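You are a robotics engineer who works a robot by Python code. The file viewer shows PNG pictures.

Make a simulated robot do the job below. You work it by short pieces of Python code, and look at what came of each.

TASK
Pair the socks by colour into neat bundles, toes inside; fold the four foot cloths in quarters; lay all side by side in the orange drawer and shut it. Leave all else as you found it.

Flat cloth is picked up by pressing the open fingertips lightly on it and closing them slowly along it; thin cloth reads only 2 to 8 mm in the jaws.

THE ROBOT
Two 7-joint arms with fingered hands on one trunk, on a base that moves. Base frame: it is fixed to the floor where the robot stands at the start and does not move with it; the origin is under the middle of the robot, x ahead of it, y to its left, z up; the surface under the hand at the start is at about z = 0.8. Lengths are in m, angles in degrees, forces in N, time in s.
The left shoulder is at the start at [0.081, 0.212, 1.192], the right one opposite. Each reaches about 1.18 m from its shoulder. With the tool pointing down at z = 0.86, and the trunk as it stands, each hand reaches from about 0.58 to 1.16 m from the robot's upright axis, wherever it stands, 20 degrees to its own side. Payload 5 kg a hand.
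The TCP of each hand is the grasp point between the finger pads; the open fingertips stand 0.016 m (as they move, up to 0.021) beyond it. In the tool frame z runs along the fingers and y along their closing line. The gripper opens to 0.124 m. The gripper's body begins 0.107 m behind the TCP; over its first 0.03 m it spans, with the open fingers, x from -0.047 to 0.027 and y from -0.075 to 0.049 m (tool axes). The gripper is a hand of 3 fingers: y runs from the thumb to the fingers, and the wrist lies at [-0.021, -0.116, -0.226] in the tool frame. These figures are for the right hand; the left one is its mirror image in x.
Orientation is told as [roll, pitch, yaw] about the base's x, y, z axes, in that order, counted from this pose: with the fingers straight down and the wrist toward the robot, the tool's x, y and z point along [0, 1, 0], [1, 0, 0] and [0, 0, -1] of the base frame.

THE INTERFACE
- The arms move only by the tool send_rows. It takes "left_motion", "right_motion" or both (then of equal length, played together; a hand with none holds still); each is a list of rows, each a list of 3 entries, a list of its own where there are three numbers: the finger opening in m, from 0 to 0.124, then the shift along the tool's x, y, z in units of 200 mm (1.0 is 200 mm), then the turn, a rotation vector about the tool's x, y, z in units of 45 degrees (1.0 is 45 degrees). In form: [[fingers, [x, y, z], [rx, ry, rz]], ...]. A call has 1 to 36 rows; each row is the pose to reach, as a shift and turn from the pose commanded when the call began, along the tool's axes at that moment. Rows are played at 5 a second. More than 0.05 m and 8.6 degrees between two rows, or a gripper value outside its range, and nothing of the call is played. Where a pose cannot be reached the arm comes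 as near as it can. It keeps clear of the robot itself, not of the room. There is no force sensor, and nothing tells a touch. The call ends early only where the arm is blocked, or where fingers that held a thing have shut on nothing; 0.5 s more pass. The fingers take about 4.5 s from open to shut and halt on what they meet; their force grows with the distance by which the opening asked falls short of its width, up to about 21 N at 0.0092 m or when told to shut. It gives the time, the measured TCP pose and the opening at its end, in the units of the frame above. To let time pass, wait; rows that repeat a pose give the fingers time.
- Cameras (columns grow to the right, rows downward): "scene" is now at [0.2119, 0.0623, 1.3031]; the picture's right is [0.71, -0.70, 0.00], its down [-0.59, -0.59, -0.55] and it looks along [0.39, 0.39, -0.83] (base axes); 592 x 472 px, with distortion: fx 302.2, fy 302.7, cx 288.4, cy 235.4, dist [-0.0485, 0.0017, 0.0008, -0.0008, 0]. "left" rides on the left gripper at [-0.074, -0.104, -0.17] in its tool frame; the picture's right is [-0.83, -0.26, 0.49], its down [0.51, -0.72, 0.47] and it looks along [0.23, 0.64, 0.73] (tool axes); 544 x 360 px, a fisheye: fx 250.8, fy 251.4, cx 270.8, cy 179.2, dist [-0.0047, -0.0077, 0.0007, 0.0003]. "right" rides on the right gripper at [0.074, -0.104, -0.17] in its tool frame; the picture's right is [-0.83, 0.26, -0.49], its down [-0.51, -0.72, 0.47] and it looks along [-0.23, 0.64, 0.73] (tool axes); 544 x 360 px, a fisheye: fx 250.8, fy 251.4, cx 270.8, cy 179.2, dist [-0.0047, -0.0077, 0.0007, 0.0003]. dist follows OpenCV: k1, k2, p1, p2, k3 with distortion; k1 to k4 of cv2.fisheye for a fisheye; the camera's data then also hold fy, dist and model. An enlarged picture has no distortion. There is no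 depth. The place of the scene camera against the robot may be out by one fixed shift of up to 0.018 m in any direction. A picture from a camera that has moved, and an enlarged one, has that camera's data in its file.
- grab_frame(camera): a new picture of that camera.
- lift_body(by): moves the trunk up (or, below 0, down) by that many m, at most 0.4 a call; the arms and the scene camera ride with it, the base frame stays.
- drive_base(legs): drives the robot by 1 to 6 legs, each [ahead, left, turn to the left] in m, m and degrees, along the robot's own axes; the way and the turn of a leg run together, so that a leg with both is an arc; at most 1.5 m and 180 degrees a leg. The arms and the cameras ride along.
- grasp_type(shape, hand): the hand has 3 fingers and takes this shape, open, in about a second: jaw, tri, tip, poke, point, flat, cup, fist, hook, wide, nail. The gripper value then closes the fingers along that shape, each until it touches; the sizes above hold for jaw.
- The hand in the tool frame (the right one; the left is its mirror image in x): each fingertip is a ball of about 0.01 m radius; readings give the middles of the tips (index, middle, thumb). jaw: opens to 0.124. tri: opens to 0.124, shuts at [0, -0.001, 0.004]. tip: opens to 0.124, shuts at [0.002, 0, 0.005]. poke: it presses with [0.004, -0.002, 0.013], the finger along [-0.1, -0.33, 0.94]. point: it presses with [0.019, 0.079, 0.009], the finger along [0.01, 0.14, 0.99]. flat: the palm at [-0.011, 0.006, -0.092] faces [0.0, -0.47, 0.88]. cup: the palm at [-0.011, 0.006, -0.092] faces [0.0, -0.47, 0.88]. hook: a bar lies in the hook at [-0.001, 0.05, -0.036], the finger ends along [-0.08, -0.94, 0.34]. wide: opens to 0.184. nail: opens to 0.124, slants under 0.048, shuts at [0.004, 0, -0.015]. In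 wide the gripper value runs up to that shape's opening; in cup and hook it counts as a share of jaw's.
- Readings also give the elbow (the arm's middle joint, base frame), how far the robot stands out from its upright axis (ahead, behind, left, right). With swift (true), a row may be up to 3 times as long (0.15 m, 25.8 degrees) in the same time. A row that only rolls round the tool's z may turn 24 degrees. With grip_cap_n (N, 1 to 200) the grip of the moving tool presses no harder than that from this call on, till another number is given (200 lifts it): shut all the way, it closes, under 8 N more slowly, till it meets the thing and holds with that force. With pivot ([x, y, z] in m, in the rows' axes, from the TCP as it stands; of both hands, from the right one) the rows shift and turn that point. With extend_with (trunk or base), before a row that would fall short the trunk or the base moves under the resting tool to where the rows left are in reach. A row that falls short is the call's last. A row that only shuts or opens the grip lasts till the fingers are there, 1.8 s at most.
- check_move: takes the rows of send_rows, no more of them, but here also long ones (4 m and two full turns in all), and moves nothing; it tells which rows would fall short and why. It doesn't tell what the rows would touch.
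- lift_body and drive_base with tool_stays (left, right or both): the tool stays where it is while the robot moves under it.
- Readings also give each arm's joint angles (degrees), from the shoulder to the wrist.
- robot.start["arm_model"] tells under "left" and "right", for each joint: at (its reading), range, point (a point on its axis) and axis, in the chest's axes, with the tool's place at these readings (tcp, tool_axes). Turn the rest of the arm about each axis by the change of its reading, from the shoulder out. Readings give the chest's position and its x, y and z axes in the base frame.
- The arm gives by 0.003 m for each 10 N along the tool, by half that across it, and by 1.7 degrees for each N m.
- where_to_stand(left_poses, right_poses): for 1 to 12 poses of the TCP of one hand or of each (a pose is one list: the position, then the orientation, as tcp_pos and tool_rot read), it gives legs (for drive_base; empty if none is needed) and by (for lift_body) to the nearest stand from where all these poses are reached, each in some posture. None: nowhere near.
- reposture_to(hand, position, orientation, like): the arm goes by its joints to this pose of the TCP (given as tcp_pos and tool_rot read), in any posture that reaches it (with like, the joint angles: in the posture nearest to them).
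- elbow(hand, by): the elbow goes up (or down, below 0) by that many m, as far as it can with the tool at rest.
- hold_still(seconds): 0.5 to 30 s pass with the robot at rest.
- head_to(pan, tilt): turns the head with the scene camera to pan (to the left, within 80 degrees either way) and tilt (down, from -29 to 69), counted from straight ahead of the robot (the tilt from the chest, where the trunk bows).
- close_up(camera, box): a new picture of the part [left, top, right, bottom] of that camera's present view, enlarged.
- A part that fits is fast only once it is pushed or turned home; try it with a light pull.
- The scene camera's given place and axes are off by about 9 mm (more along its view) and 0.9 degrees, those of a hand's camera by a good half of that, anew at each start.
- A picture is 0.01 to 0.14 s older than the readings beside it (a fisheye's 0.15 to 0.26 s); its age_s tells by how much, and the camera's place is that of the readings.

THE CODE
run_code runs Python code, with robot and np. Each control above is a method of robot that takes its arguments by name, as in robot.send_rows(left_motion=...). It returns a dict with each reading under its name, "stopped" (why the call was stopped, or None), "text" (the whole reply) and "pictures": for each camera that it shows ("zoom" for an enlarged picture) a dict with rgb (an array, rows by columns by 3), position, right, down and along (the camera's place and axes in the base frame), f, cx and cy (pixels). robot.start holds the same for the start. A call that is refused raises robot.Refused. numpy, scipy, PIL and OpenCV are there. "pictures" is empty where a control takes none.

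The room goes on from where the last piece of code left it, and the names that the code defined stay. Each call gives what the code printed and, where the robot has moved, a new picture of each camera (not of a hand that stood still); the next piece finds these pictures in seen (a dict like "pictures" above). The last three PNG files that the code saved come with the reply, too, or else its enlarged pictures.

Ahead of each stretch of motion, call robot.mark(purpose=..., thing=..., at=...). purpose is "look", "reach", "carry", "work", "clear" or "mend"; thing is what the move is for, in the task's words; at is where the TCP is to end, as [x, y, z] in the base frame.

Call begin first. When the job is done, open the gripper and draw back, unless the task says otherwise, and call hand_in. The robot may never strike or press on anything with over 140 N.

Request:
begin()

```text
The code runs in /workdir/runs/start0.
time: 0.0
left_tcp_pos: [0.3702, 0.475, 0.8469]
left_tool_rot: [0.1, -0.3, -0.3]
left_finger_gap: 0.1236
left_shape: jaw
left_fingertips: [[-0.0089, 0.0712, 0.0043], [0.0159, 0.071, 0.0048], [0.0002, -0.0727, 0.0016]]
left_joint angles: [-22.0, 41.8, 51.9, 144.1, 57.7, -68.8, 11.7]
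left_elbow: [-0.174, 0.551, 0.969]
right_tcp_pos: [0.6943, 0.0197, 0.9055]
right_tool_rot: [0.1, -0.3, 0.0]
right_finger_gap: 0.1236
right_shape: jaw
right_fingertips: [[0.0094, 0.0709, 0.0038], [-0.0167, 0.0721, 0.0045], [-0.0006, -0.072, 0.0021]]
right_joint angles: [95.7, 29.7, -69.9, 117.0, 36.5, -97.1, 73.7]
right_elbow: [0.478, -0.4199, 1.0211]
trunk travel left (down, up): [-0.386, 0.177]
robot x, y, heading: [0.0009, 0.0006, -0.0]
stands out: [0.79, 0.28, 0.64, 0.5]
chest position: [0.0636, -0.0, 1.2019]
chest axes: [[0.8611, 0.0, -0.5084], [0.0, 1.0, 0.0], [0.5084, 0.0, 0.8611]]
head pan, tilt: [45.4, 56.5]
at 0 s; pictures: scene, right, left
```

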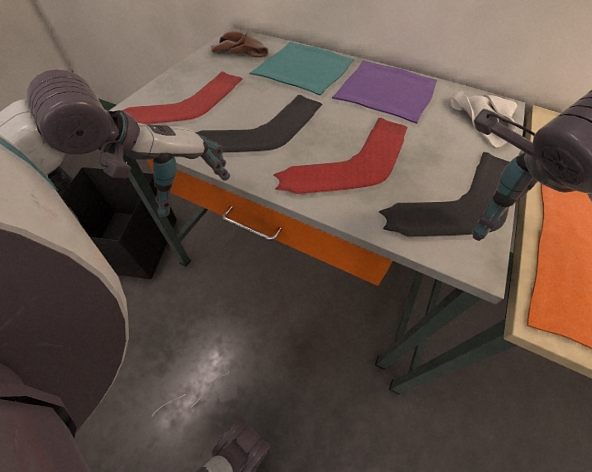

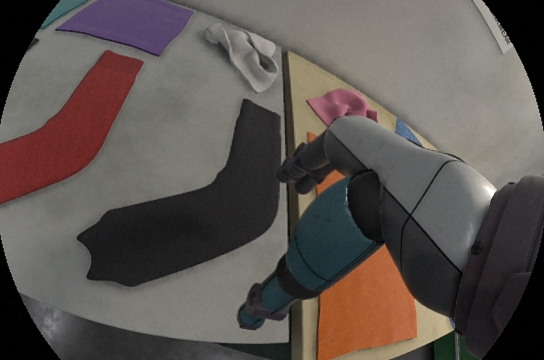

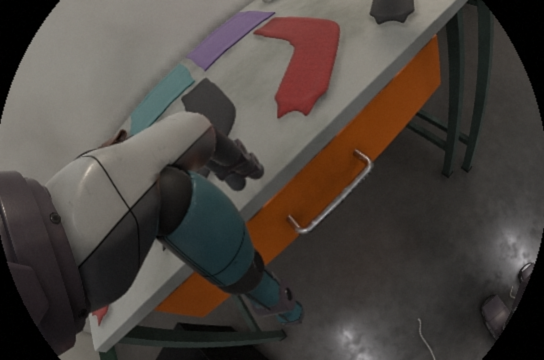

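```python
import numpy as np, cv2, json
from PIL import Image
print(robot.start.keys())
for k,v in robot.start.items():
    if k not in('pictures','text'): print(k, v)
for c,p in robot.start['pictures'].items():
    print(c,{k:(v if k!='rgb' else v.shape) for k,v in p.items()})
r=robot.close_up(camera='scene',box=[180,10,400,185])
print(r['text'])
p=r['pictures']; print(p.keys())
for c,q in p.items(): print(c,{k:(v if k!='rgb' else v.shape) for k,v in q.items()})
r=robot.close_up(camera='scene',box=[370,60,590,260])
```

```text
dict_keys(['stopped', 'text', 'time', 'left_tcp_pos', 'left_tool_rot', 'left_finger_gap', 'left_shape', 'left_fingertips', 'left_joint angles', 'left_elbow', 'right_tcp_pos', 'right_tool_rot', 'right_finger_gap', 'right_shape', 'right_fingertips', 'right_joint angles', 'right_elbow', 'trunk travel left (down, up)', 'robot x, y, heading', 'stands out', 'chest position', 'chest axes', 'head pan, tilt', 'pictures', 'arm_model'])
stopped None
time 0.0
left_tcp_pos [0.3702, 0.475, 0.8469]
left_tool_rot [0.1, -0.3, -0.3]
left_finger_gap 0.1236
left_shape jaw
left_fingertips [[-0.0089, 0.0712, 0.0043], [0.0159, 0.071, 0.0048], [0.0002, -0.0727, 0.0016]]
left_joint angles [-22.0, 41.8, 51.9, 144.1, 57.7, -68.8, 11.7]
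left_elbow [-0.174, 0.551, 0.969]
right_tcp_pos [0.6943, 0.0197, 0.9055]
right_tool_rot [0.1, -0.3, 0.0]
right_finger_gap 0.1236
right_shape jaw
right_fingertips [[0.0094, 0.0709, 0.0038], [-0.0167, 0.0721, 0.0045], [-0.0006, -0.072, 0.0021]]
right_joint angles [95.7, 29.7, -69.9, 117.0, 36.5, -97.1, 73.7]
right_elbow [0.478, -0.4199, 1.0211]
trunk travel left (down, up) [-0.386, 0.177]
robot x, y, heading [0.0009, 0.0006, -0.0]
stands out [0.79, 0.28, 0.64, 0.5]
chest position [0.0636, -0.0, 1.2019]
chest axes [[0.8611, 0.0, -0.5084], [0.0, 1.0, 0.0], [0.5084, 0.0, 0.8611]]
head pan, tilt [45.4, 56.5]
arm_model {'left': {'at': [-22.03, 41.77, 51.88, 144.06, 57.69, -68.81, 11.67], 'range': [[-66.0, 170.0], [-23.0, 147.0], [-147.0, 147.0], [2.0, 144.0], [-164.0, 164.0], [-115.0, 115.0], [-172.0, 172.0]], 'point': [[0.02, 0.1279, 0.0], [0.02, 0.2117, 0.0], [-0.0202, 0.3073, -0.0992], [-0.0863, 0.5515, -0.3216], [0.026, 0.555, -0.2286], [0.2295, 0.4965, -0.0157], [0.2805, 0.4964, -0.0364]], 'axis': [[0.0, -1.0, 0.0], [0.927, 0.0, -0.3752], [0.2798, -0.6662, 0.6913], [0.5749, -0.4604, -0.6764], [-0.6778, 0.1949, -0.7089], [-0.08, -0.978, -0.1925], [-0.9265, 0.0017, 0.3764]], 'slides': [False, False, False, False, False, False, False], 'tcp': [0.4446, 0.475, -0.1499], 'tool_axes': [[0.0039, 1.0, 0.0051], [0.8582, -0.006, 0.5134], [0.5134, 0.0024, -0.8582]]}, 'right': {'at': [95.72, 29.72, -69.91, 117.04, 36.49, -97.14, 73.68], 'range': [[-66.0, 170.0], [-23.0, 147.0], [-147.0, 147.0], [2.0, 144.0], [-164.0, 164.0], [-115.0, 115.0], [-172.0, 172.0]], 'point': [[0.02, -0.128, 0.0], [0.02, -0.2117, 0.0], [0.144, -0.2829, 0.0124], [0.4488, -0.4196, 0.0553], [0.4819, -0.2877, 0.1077], [0.4788, -0.0019, 0.1998], [0.5297, -0.0018, 0.179]], 'axis': [[0.0, -1.0, 0.0], [0.0996, 0.0, -0.995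], [0.8641, -0.4958, 0.0865], [-0.263, -0.2983, 0.9175], [-0.0106, 0.9518, 0.3064], [0.3623, -0.282, 0.8884], [0.9261, 0.0012, -0.3773]], 'slides': [False, False, False, False, False, False, False], 'tcp': [0.6937, 0.0198, 0.0655], 'tool_axes': [[-0.0008, 1.0, 0.0013], [0.8587, 0.0, 0.5125], [0.5125, 0.0015, -0.8587]]}}
scene {'position': array([0.2119, 0.0623, 1.3031]), 'right': array([ 0.7114, -0.7027,  0.    ]), 'down': array([-0.586 , -0.5932, -0.552 ]), 'along': array([ 0.3879,  0.3927, -0.8338]), 'f': 302.2, 'cx': 288.4, 'cy': 235.4, 'fy': 302.7, 'dist': array([-0.0485,  0.0017,  0.0008, -0.0008,  0.    ]), 'model': 'radial', 'age_s': 0.041, 'rgb': (472, 592, 3)}
right {'position': array([0.5903, 0.093 , 1.0765]), 'right': array([ 0.2598, -0.8305,  0.4928]), 'down': array([-0.7193, -0.5068, -0.475 ]), 'along': array([ 0.6443, -0.231 , -0.7291]), 'f': 250.8, 'cx': 270.8, 'cy': 179.2, 'fy': 251.4, 'dist': array([-0.0047, -0.0077,  0.0007,  0.0003]), 'model': 'fisheye', 'age_s': 0.239, 'rgb': (360, 544, 3)}
left {'position': array([0.2643, 0.4014, 1.0167]), 'right': array([-0.2635, -0.8279, -0.4952]), 'down': array([-0.7161,  0.5118, -0.4746]), 'along': array([ 0.6464,  0.2296, -0.7276]), 'f': 250.8, 'cx': 270.8, 'cy': 179.2, 'fy': 251.4, 'dist': array([-0.0047, -0.0077,  0.0007,  0.0003]), 'model': 'fisheye', 'age_s': 0.238, 'rgb': (360, 544, 3)}
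2.59 times; it has an f, cx and cy of its own
dict_keys(['zoom'])
zoom {'position': array([0.2119, 0.0623, 1.3031]), 'right': array([ 0.7114, -0.7027,  0.    ]), 'down': array([-0.586 , -0.5932, -0.552 ]), 'along': array([ 0.3879,  0.3927, -0.8338]), 'f': 783.7, 'cx': 290.9, 'cy': 606.6, 'age_s': 0.041, 'rgb': (476, 592, 3)}
at 0 s; pictures: 002_zoom.png, 003_zoom.png
```

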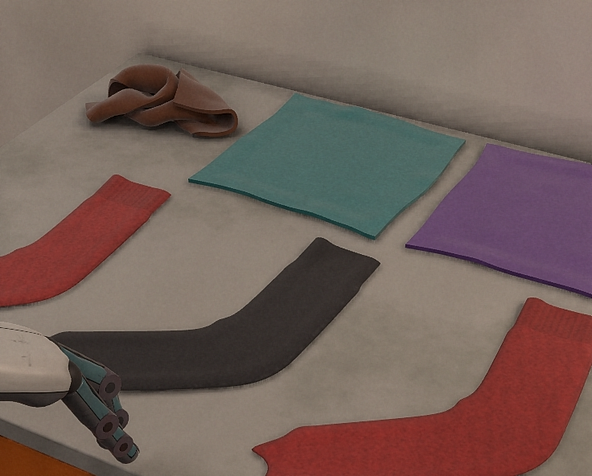

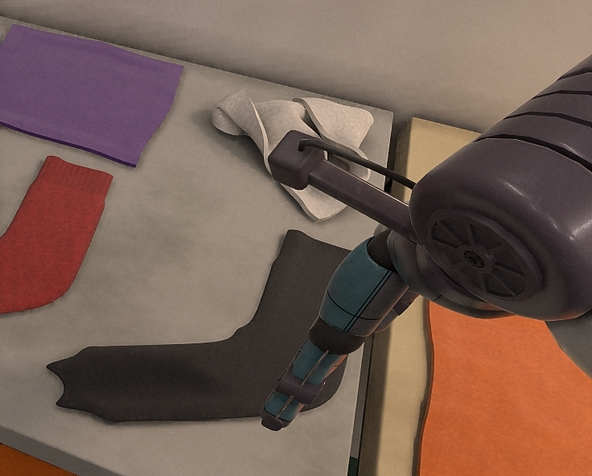

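```python
def save(p,name):
    Image.fromarray(p['rgb']).save(name)
robot.mark(purpose='look',thing='foot cloths and socks',at=[0.6943,0.0197,0.9055])
r=robot.head_to(pan=-15,tilt=45)
print(r['text'])
S1=r['pictures'].get('scene') or robot.grab_frame(camera='scene')['pictures']['scene']
save(S1,'s1.png')
```

```text
time: 1.7
left_tcp_pos: [0.3702, 0.475, 0.8469]
left_tool_rot: [0.1, -0.3, -0.3]
left_finger_gap: 0.1236
left_shape: jaw
left_fingertips: [[-0.0089, 0.0712, 0.0043], [0.0159, 0.071, 0.0048], [0.0002, -0.0727, 0.0016]]
left_joint angles: [-22.0, 41.8, 51.9, 144.1, 57.7, -68.8, 11.7]
left_elbow: [-0.174, 0.551, 0.969]
right_tcp_pos: [0.6942, 0.0197, 0.9055]
right_tool_rot: [0.1, -0.3, 0.0]
right_finger_gap: 0.1236
right_shape: jaw
right_fingertips: [[0.0094, 0.0709, 0.0038], [-0.0167, 0.0721, 0.0045], [-0.0006, -0.072, 0.0021]]
right_joint angles: [95.7, 29.7, -69.9, 117.0, 36.5, -97.1, 73.7]
right_elbow: [0.478, -0.4199, 1.0211]
trunk travel left (down, up): [-0.386, 0.177]
robot x, y, heading: [0.0009, 0.0006, -0.0]
stands out: [0.79, 0.28, 0.64, 0.5]
chest position: [0.0636, -0.0, 1.2019]
chest axes: [[0.8611, 0.0, -0.5084], [0.0, 1.0, 0.0], [0.5084, 0.0, 0.8611]]
head pan, tilt: [-15.0, 45.1]
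at 2 s; pictures: scene, s1.png
```

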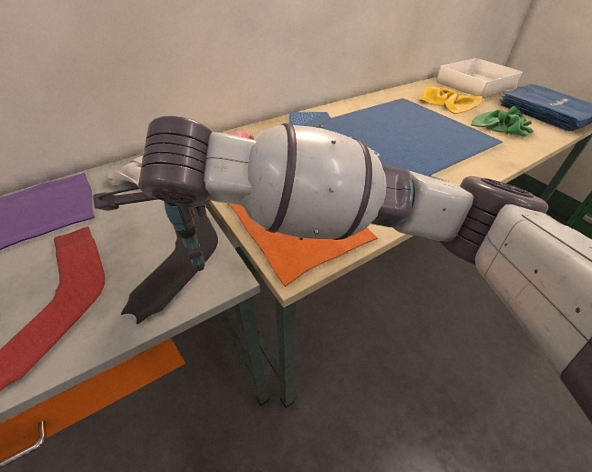

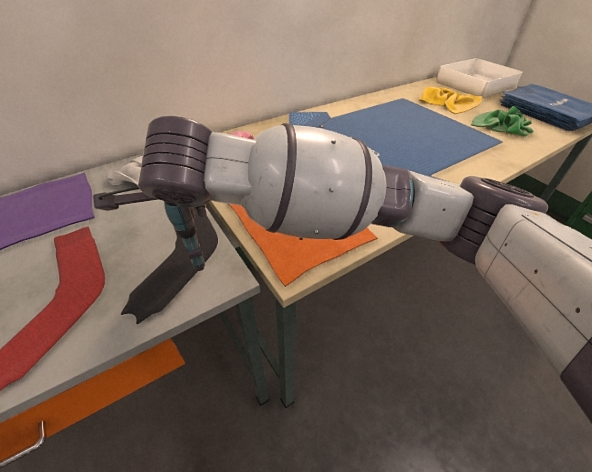

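```python
from scipy.spatial.transform import Rotation as Rot
def proj(p,P):
    P=np.asarray(P,float); d=P-p['position']
    x=d@p['right']; y=d@p['down']; z=d@p['along']
    fy=p.get('fy',p['f']); m=p.get('model')
    if m=='fisheye':
        r=np.hypot(x,y); th=np.arctan2(r,z); k=p['dist']
        t=th*(1+k[0]*th**2+k[1]*th**4+k[2]*th**6+k[3]*th**8)
        s=t/np.maximum(r,1e-9); u=x*s; v=y*s
    else:
        zz=np.where(z>1e-3,z,1e-3); u=x/zz; v=y/zz
        if m=='radial':
            k1,k2,p1,p2,k3=p['dist']; r2=np.minimum(u*u+v*v,4.0)
            c=1+k1*r2+k2*r2**2+k3*r2**3
            u,v=u*c+2*p1*u*v+p2*(r2+2*u*u), v*c+p1*(r2+2*v*v)+2*p2*u*v
    return np.stack([u*p['f']+p['cx'],v*fy+p['cy']],-1)
def ray(p,uv):
    fy=p.get('fy',p['f']); m=p.get('model')
    u=(uv[0]-p['cx'])/p['f']; v=(uv[1]-p['cy'])/fy
    if m=='fisheye':
        t=np.hypot(u,v); k=p['dist']; th=t
        for _ in range(20): th=t/(1+k[0]*th**2+k[1]*th**4+k[2]*th**6+k[3]*th**8)
        s=np.sin(th)/max(t,1e-9); c=np.array([u*s,v*s,np.cos(th)])
    else:
        if m=='radial':
            K=np.array([[p['f'],0,p['cx']],[0,fy,p['cy']],[0,0,1.]])
            q=cv2.undistortPointsIter(np.array([[uv]],float),K,np.array(p['dist'],float),None,None,(3,50,1e-9))[0,0]; u,v=q
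        c=np.array([u,v,1.]); c/=np.linalg.norm(c)
    return c[0]*p['right']+c[1]*p['down']+c[2]*p['along']
def hit(p,uv,z):
    d=ray(p,uv); return p['position']+d*(z-p['position'][2])/d[2]
def tri(obs):
    A=np.zeros((3,3)); b=np.zeros(3)
    for p,uv in obs:
        d=ray(p,uv); d=d/np.linalg.norm(d); M=np.eye(3)-np.outer(d,d); A+=M; b+=M@p['position']
    P=np.linalg.solve(A,b)
    return P,[np.round(proj(p,P)-np.array(uv),1) for p,uv in obs]
def ortho(p,z,xr,yr,res=0.002,grid=0.1,name=None,lab=True):
    # rows: x downward decreasing; columns: y decreasing
    xs=np.arange(xr[1],xr[0],-res); ys=np.arange(yr[1],yr[0],-res)
    Y,X=np.meshgrid(ys,xs); P=np.stack([X,Y,np.full_like(X,z)],-1)
    uv=proj(p,P).astype(np.float32)
    im=cv2.remap(p['rgb'],uv[...,0],uv[...,1],cv2.INTER_CUBIC)
    im[((P-p['position'])@p['along'])<0.02]=0
    im=np.ascontiguousarray(im)
    if lab:
        ov=im.copy()
        for x in np.arange(np.ceil(xr[0]/grid)*grid,xr[1],grid):
            r=int(round((xr[1]-x)/res)); cv2.line(ov,(0,r),(im.shape[1],r),(255,255,0),1)
        for y in np.arange(np.ceil(yr[0]/grid)*grid,yr[1],grid):
            c=int(round((yr[1]-y)/res)); cv2.line(ov,(c,0),(c,im.shape[0]),(255,255,0),1)
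        im=cv2.addWeighted(im,0.75,ov,0.25,0)
        for x in np.arange(np.ceil(xr[0]/grid)*grid,xr[1],grid):
            r=int(round((xr[1]-x)/res)); cv2.putText(im,'%.2f'%x,(2,r-2),0,0.4,(255,255,255),1)
        for y in np.arange(np.ceil(yr[0]/grid)*grid,yr[1],grid):
            c=int(round((yr[1]-y)/res)); cv2.putText(im,'%.2f'%y,(c+2,12),0,0.4,(255,255,255),1)
    if name: Image.fromarray(im).save(name)
    return im
S0=robot.start['pictures']['scene']; R0=robot.start['pictures']['right']; L0=robot.start['pictures']['left']
ortho(S0,0.8,(0.2,1.3),(-0.4,1.3),0.0017,name='o0.png')
ortho(R0,0.8,(0.2,1.3),(-0.4,1.3),0.0017,name='o1.png')
ortho(S1,0.8,(0.2,1.3),(-0.4,1.3),0.0017,name='o2.png')
print(tri([(S0,(380,212)),(R0,(76,238)),(S1,(122,314))]))
print(tri([(S0,(386,228)),(R0,(87,277)),(S1,(137,324))]))
print(tri([(S0,(274,175)),(L0,(278,117))]))
print(tri([(S0,(406,127)),(R0,(143,62)),(S1,(88,227))]))
```

```text
(array([0.62100417, 0.19819548, 0.80566581]), [array([2.1, 1.4]), array([-10.4,  -7.3]), array([ 5.1, -0.1])])
(array([0.59104371, 0.16513667, 0.81119454]), [array([1.6, 1.6]), array([-12.5,  -5.9]), array([ 5.7, -1.8])])
(array([0.52647635, 0.42614992, 0.81872892]), [array([0. , 0.4]), array([-0.7, -0.3])])
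(array([0.99430165, 0.35751678, 0.73635495]), [array([-1.1,  1.2]), array([-2.3, -4.3]), array([ 4.4, -0.2])])
at 2 s; pictures: o0.png, o1.png, o2.png
```

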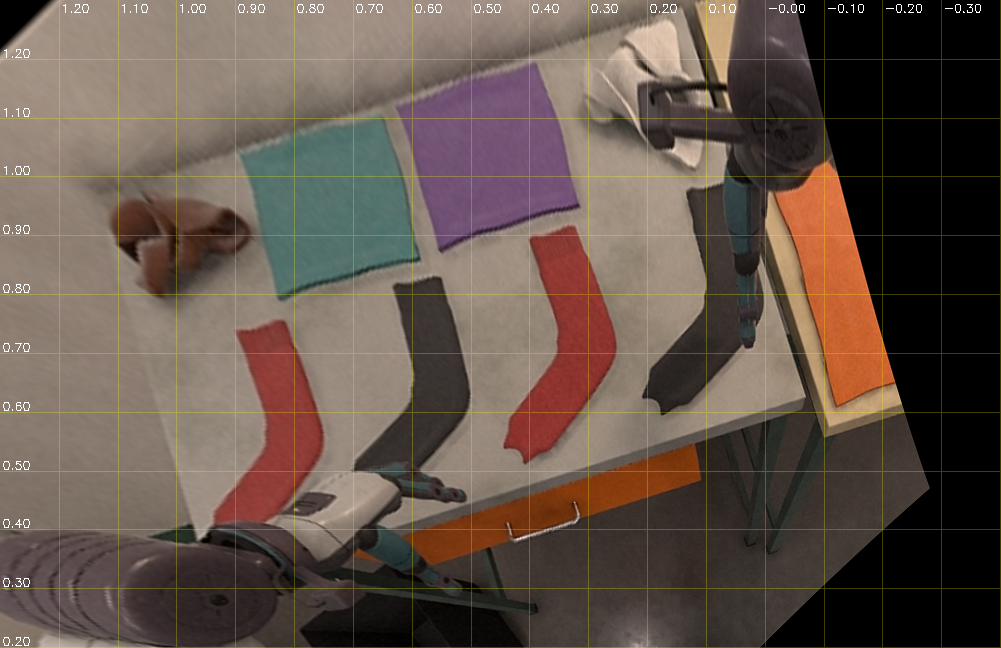

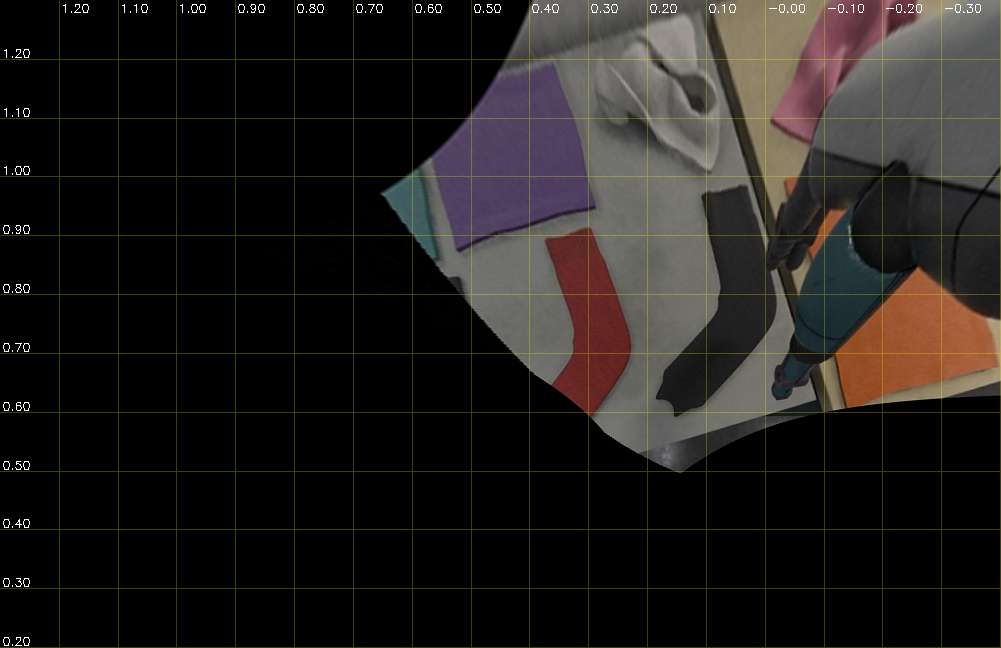

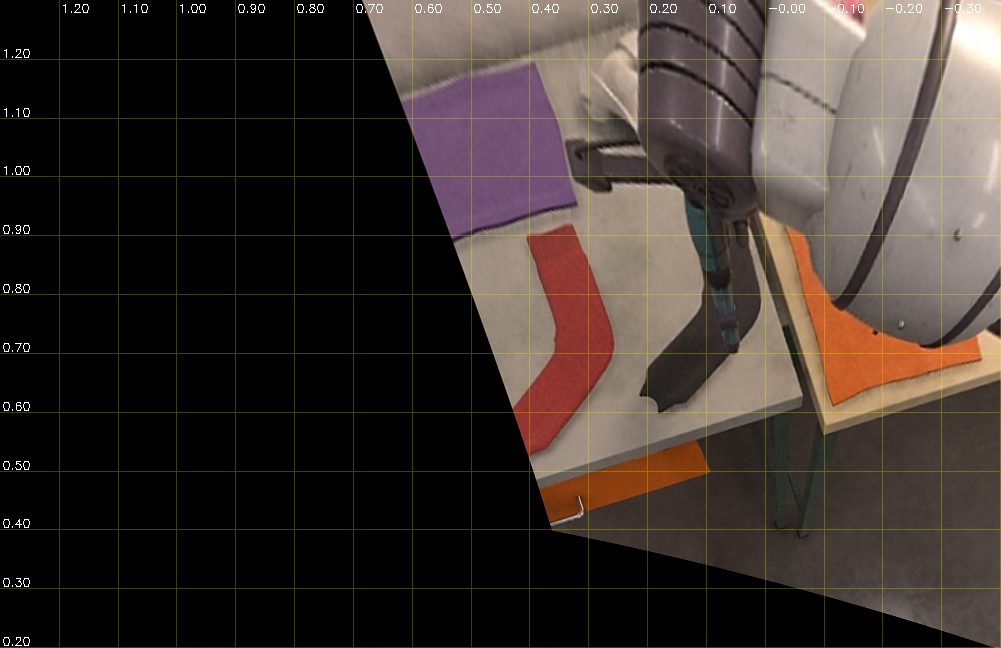

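```python
def crop(p,box,s,name=None,marks=()):
    im=cv2.resize(p['rgb'][box[1]:box[3],box[0]:box[2]],None,fx=s,fy=s,interpolation=cv2.INTER_CUBIC)
    im=np.ascontiguousarray(im)
    for m in marks:
        cv2.circle(im,(int(round((m[0]-box[0]+.5)*s-.5)),int(round((m[1]-box[1]+.5)*s-.5))),3,(0,255,0),1)
    if name: Image.fromarray(im).save(name)
    return im
R00=np.array([[0,1,0],[1,0,0],[0,0,-1.]]).T
def Rm(rpy): return Rot.from_euler('xyz',rpy,degrees=True).as_matrix()@R00
def tips(r,h):
    return np.array(r[h+'_tcp_pos'])+np.array(r[h+'_fingertips'])@Rm(r[h+'_tool_rot']).T
st=robot.start
T=np.vstack([tips(st,'left'),tips(st,'right')])
a=crop(S0,(130,110,290,240),4,None,proj(S0,T)); b=crop(S0,(440,140,560,270),4,None,proj(S0,T))
Image.fromarray(np.hstack([a,b])).save('a.png')
a=crop(R0,(220,130,340,340),3,None,proj(R0,T[3:])); b=crop(L0,(200,130,320,340),3,None,proj(L0,T[:3]))
Image.fromarray(np.hstack([a,b])).save('b.png')
ortho(S0,0.0,(-0.3,1.5),(-0.4,2.2),0.003,grid=0.2,name='c.png')
print('handle',tri([(S0,(225,217)),(L0,(304,233))]),tri([(S0,(272,239)),(L0,(371,166))]))
print('drawer',tri([(S0,(378,285)),(L0,(440,79))]))
```

```text
handle (array([0.40783573, 0.47398877, 0.73204832]), [array([ 0.1, -0.1]), array([0.2, 0.2])]) (array([0.44749755, 0.35366837, 0.72570917]), [array([ 0.1, -0.2]), array([0.2, 0.2])])
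drawer (array([0.55625029, 0.12091393, 0.67424247]), [array([ 0.3, -0.7]), array([0.7, 0.6])])
at 2 s; pictures: a.png, b.png, c.png
```

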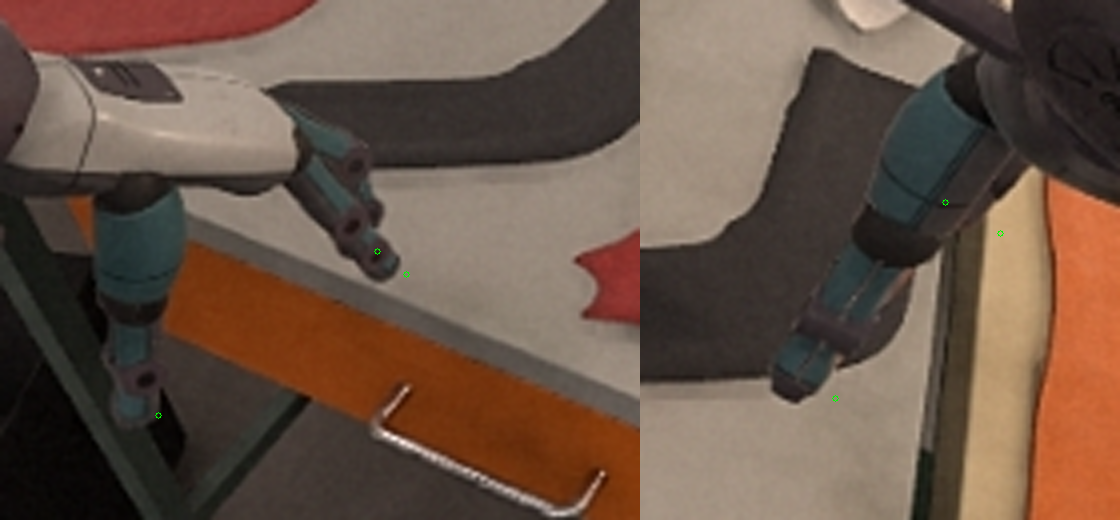

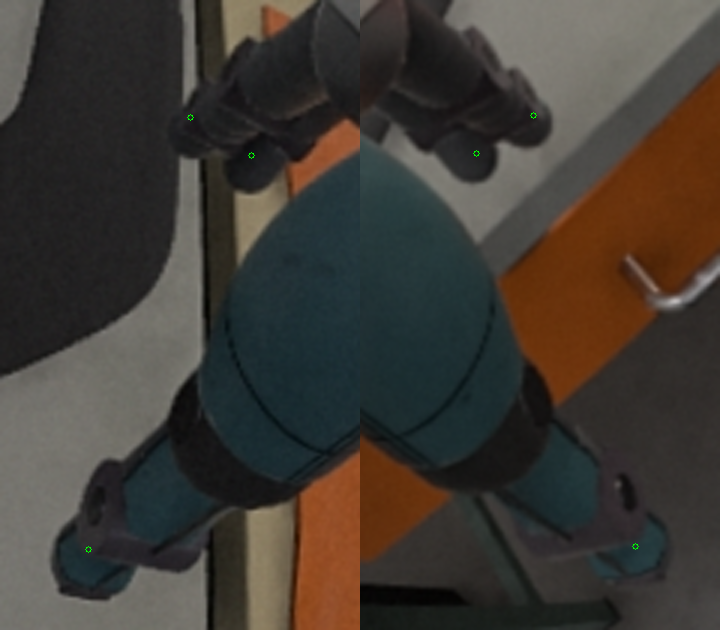

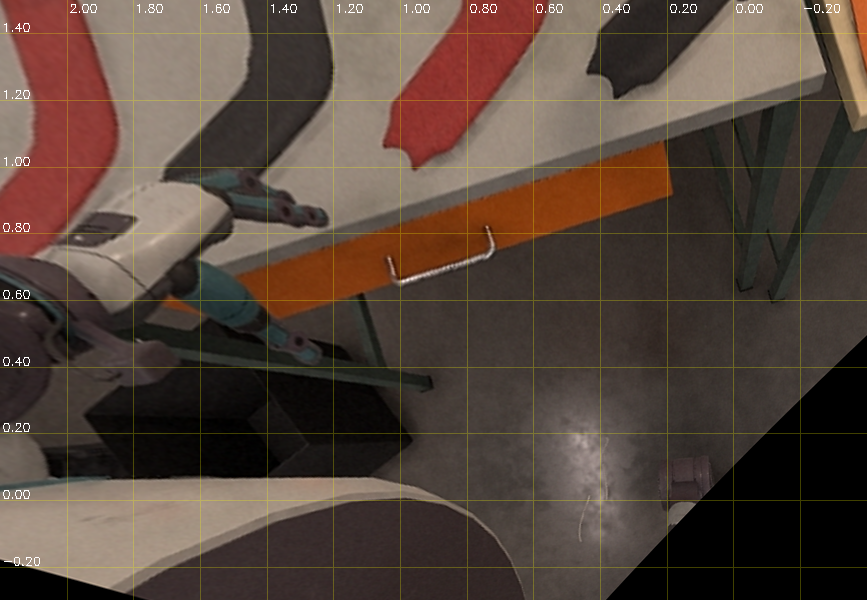

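```python
def leg_to(cur,tgt):
    th=np.radians(tgt[2]-cur[2]); h=np.radians(cur[2])+th/2
    d=np.array(tgt[:2])-np.array(cur[:2])
    k=1 if abs(th)<1e-6 else np.sin(th/2)/(th/2)
    c,s=np.cos(h),np.sin(h)
    return [float((c*d[0]+s*d[1])/k),float((-s*d[0]+c*d[1])/k),float(tgt[2]-cur[2])]
lg=leg_to([0.0009,0.0006,0],[-0.08,0.24,17.5]); print(lg)
robot.mark(purpose='reach',thing='socks',at=[0.576,0.467,0.9055])
r=robot.drive_base(legs=[lg]); print(r['text'])
r=robot.head_to(pan=0,tilt=48); print(r['text'][-300:])
```

```text
[-0.043709811541077274, 0.2498907320594461, 17.5]
time: 4.6
left_tcp_pos: [0.1292, 0.7981, 0.8469]
left_tool_rot: [0.2, -0.3, 17.2]
left_finger_gap: 0.1236
left_shape: jaw
left_fingertips: [[-0.0089, 0.0712, 0.0043], [0.0159, 0.071, 0.0048], [0.0002, -0.0727, 0.0016]]
left_joint angles: [-22.0, 41.8, 51.9, 144.1, 57.7, -68.8, 11.7]
left_elbow: [-0.4129, 0.7081, 0.9691]
right_tcp_pos: [0.5754, 0.4616, 0.9053]
right_tool_rot: [0.1, -0.3, 17.5]
right_finger_gap: 0.1236
right_shape: jaw
right_fingertips: [[0.0094, 0.0709, 0.0038], [-0.0167, 0.0721, 0.0045], [-0.0006, -0.072, 0.0021]]
right_joint angles: [95.7, 29.7, -69.9, 117.0, 36.5, -97.1, 73.7]
right_elbow: [0.5011, -0.022, 1.0208]
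trunk travel left (down, up): [-0.386, 0.177]
robot x, y, heading: [-0.0823, 0.2363, 17.7]
stands out: [0.79, 0.28, 0.64, 0.5]
chest position: [-0.02, 0.2528, 1.2017]
chest axes: [[0.8209, 0.2597, -0.5087], [-0.3013, 0.9535, 0.0008], [0.4852, 0.1526, 0.861]]
head pan, tilt: [-15.0, 45.1]
.0209, 1.0209]
trunk travel left (down, up): [-0.386, 0.177]
robot x, y, heading: [-0.0825, 0.2367, 17.7]
stands out: [0.79, 0.28, 0.64, 0.5]
chest position: [-0.0206, 0.254, 1.2022]
chest axes: [[0.8211, 0.2596, -0.5084], [-0.3015, 0.9535, 0.0], [0.4848, 0.1533, 0.8611]]
head pan, tilt: [0.0, 48.0]
at 6 s; pictures: scene, right, left
```

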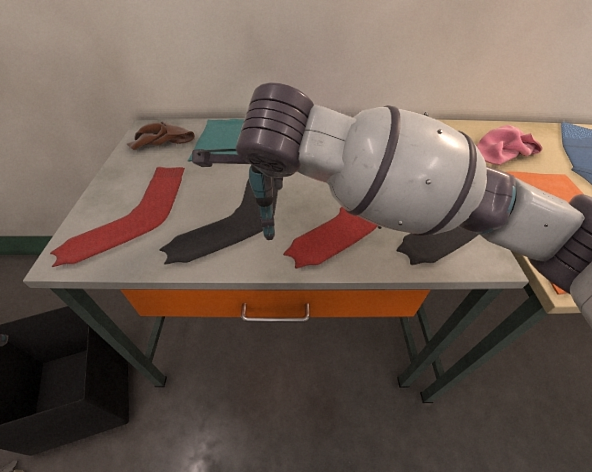

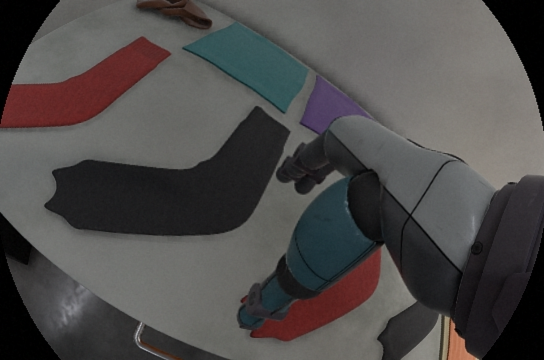

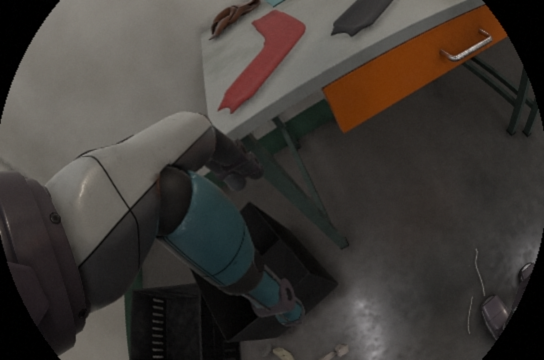

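```python
S2,R2,L2=seen['scene'],seen['right'],seen['left']; rd2=r
def gcrop(p,box,s,name=None,marks=(),step=20,gain=1.3):
    im=crop(p,box,s,None,marks); im=np.clip(im*gain,0,255).astype(np.uint8)
    for x in range((box[0]//step+1)*step,box[2],step):
        c=int(round((x-box[0]+.5)*s-.5)); cv2.line(im,(c,0),(c,8),(255,255,0),1); cv2.putText(im,str(x),(c-12,20),0,0.38,(255,255,0),1)
    for y in range((box[1]//step+1)*step,box[3],step):
        c=int(round((y-box[1]+.5)*s-.5)); cv2.line(im,(0,c),(8,c),(255,255,0),1); cv2.putText(im,str(y),(10,c+4),0,0.38,(255,255,0),1)
    if name: Image.fromarray(im).save(name)
    return im
gcrop(S2,(0,100,560,340),2.5,'a.png')
gcrop(R2,(0,0,480,360),2.5,'b.png')
gcrop(L2,(180,0,544,260),3,'c.png')
```

```text
at 6 s; pictures: a.png, b.png, c.png
```

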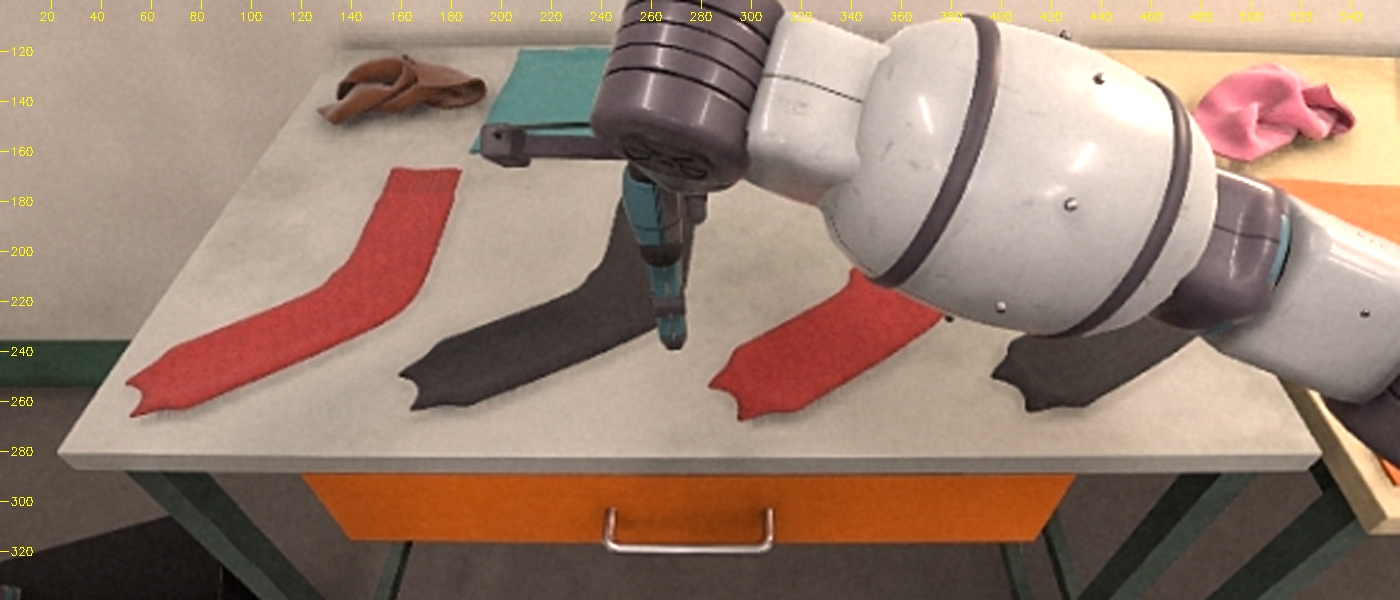

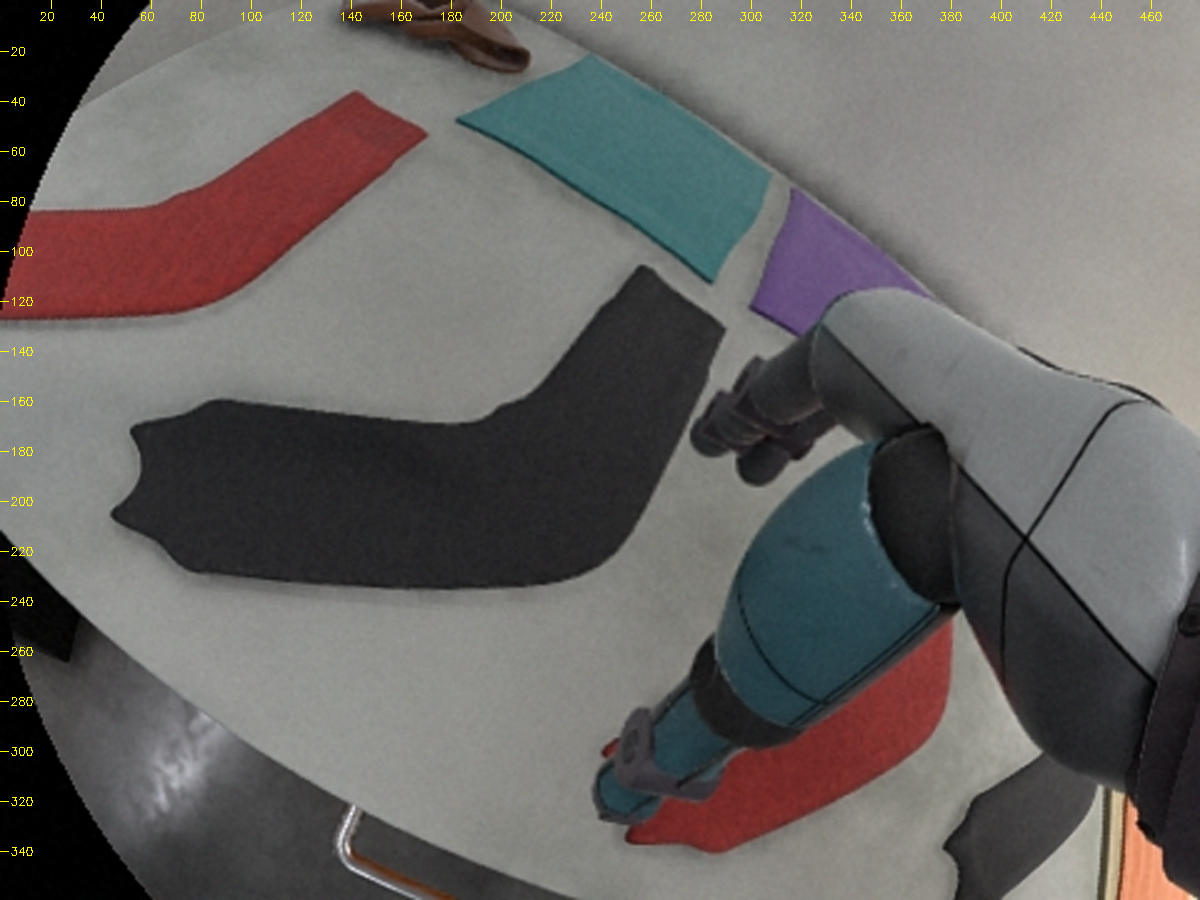

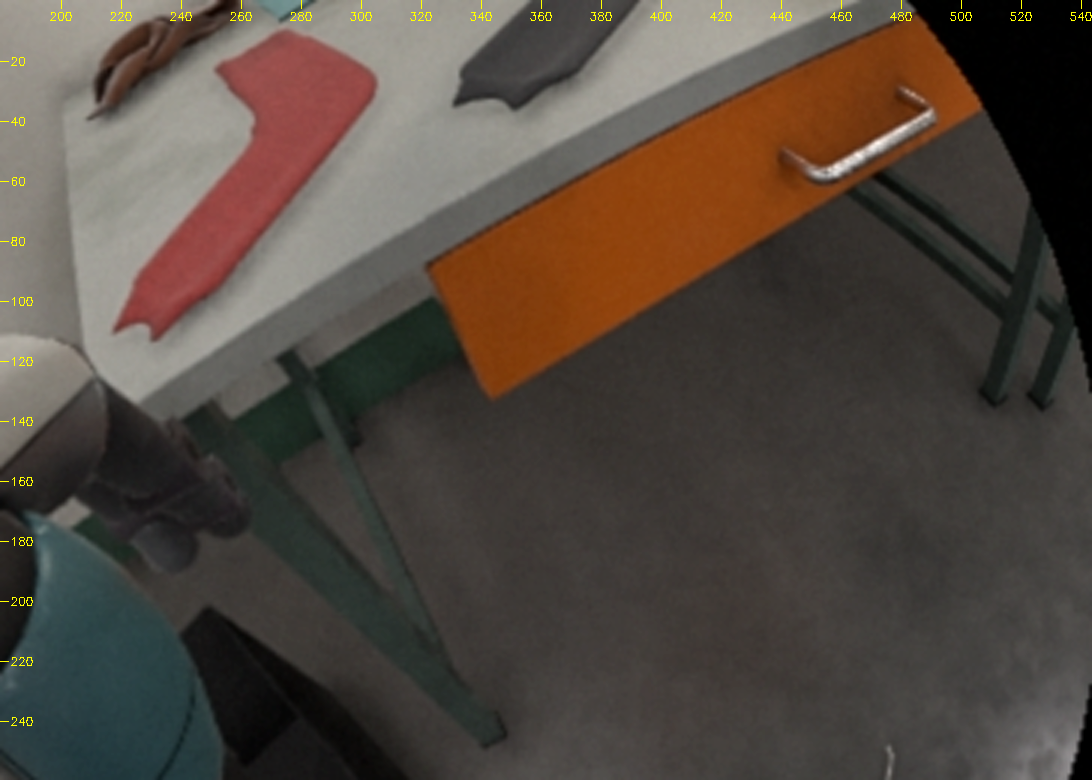

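```python
gcrop(S0,(100,20,540,320),3,'a.png')
gcrop(R0,(0,0,360,360),3,'b.png')
gcrop(L0,(80,0,480,330),3,'c.png')
```

```text
at 6 s; pictures: a.png, b.png, c.png
```

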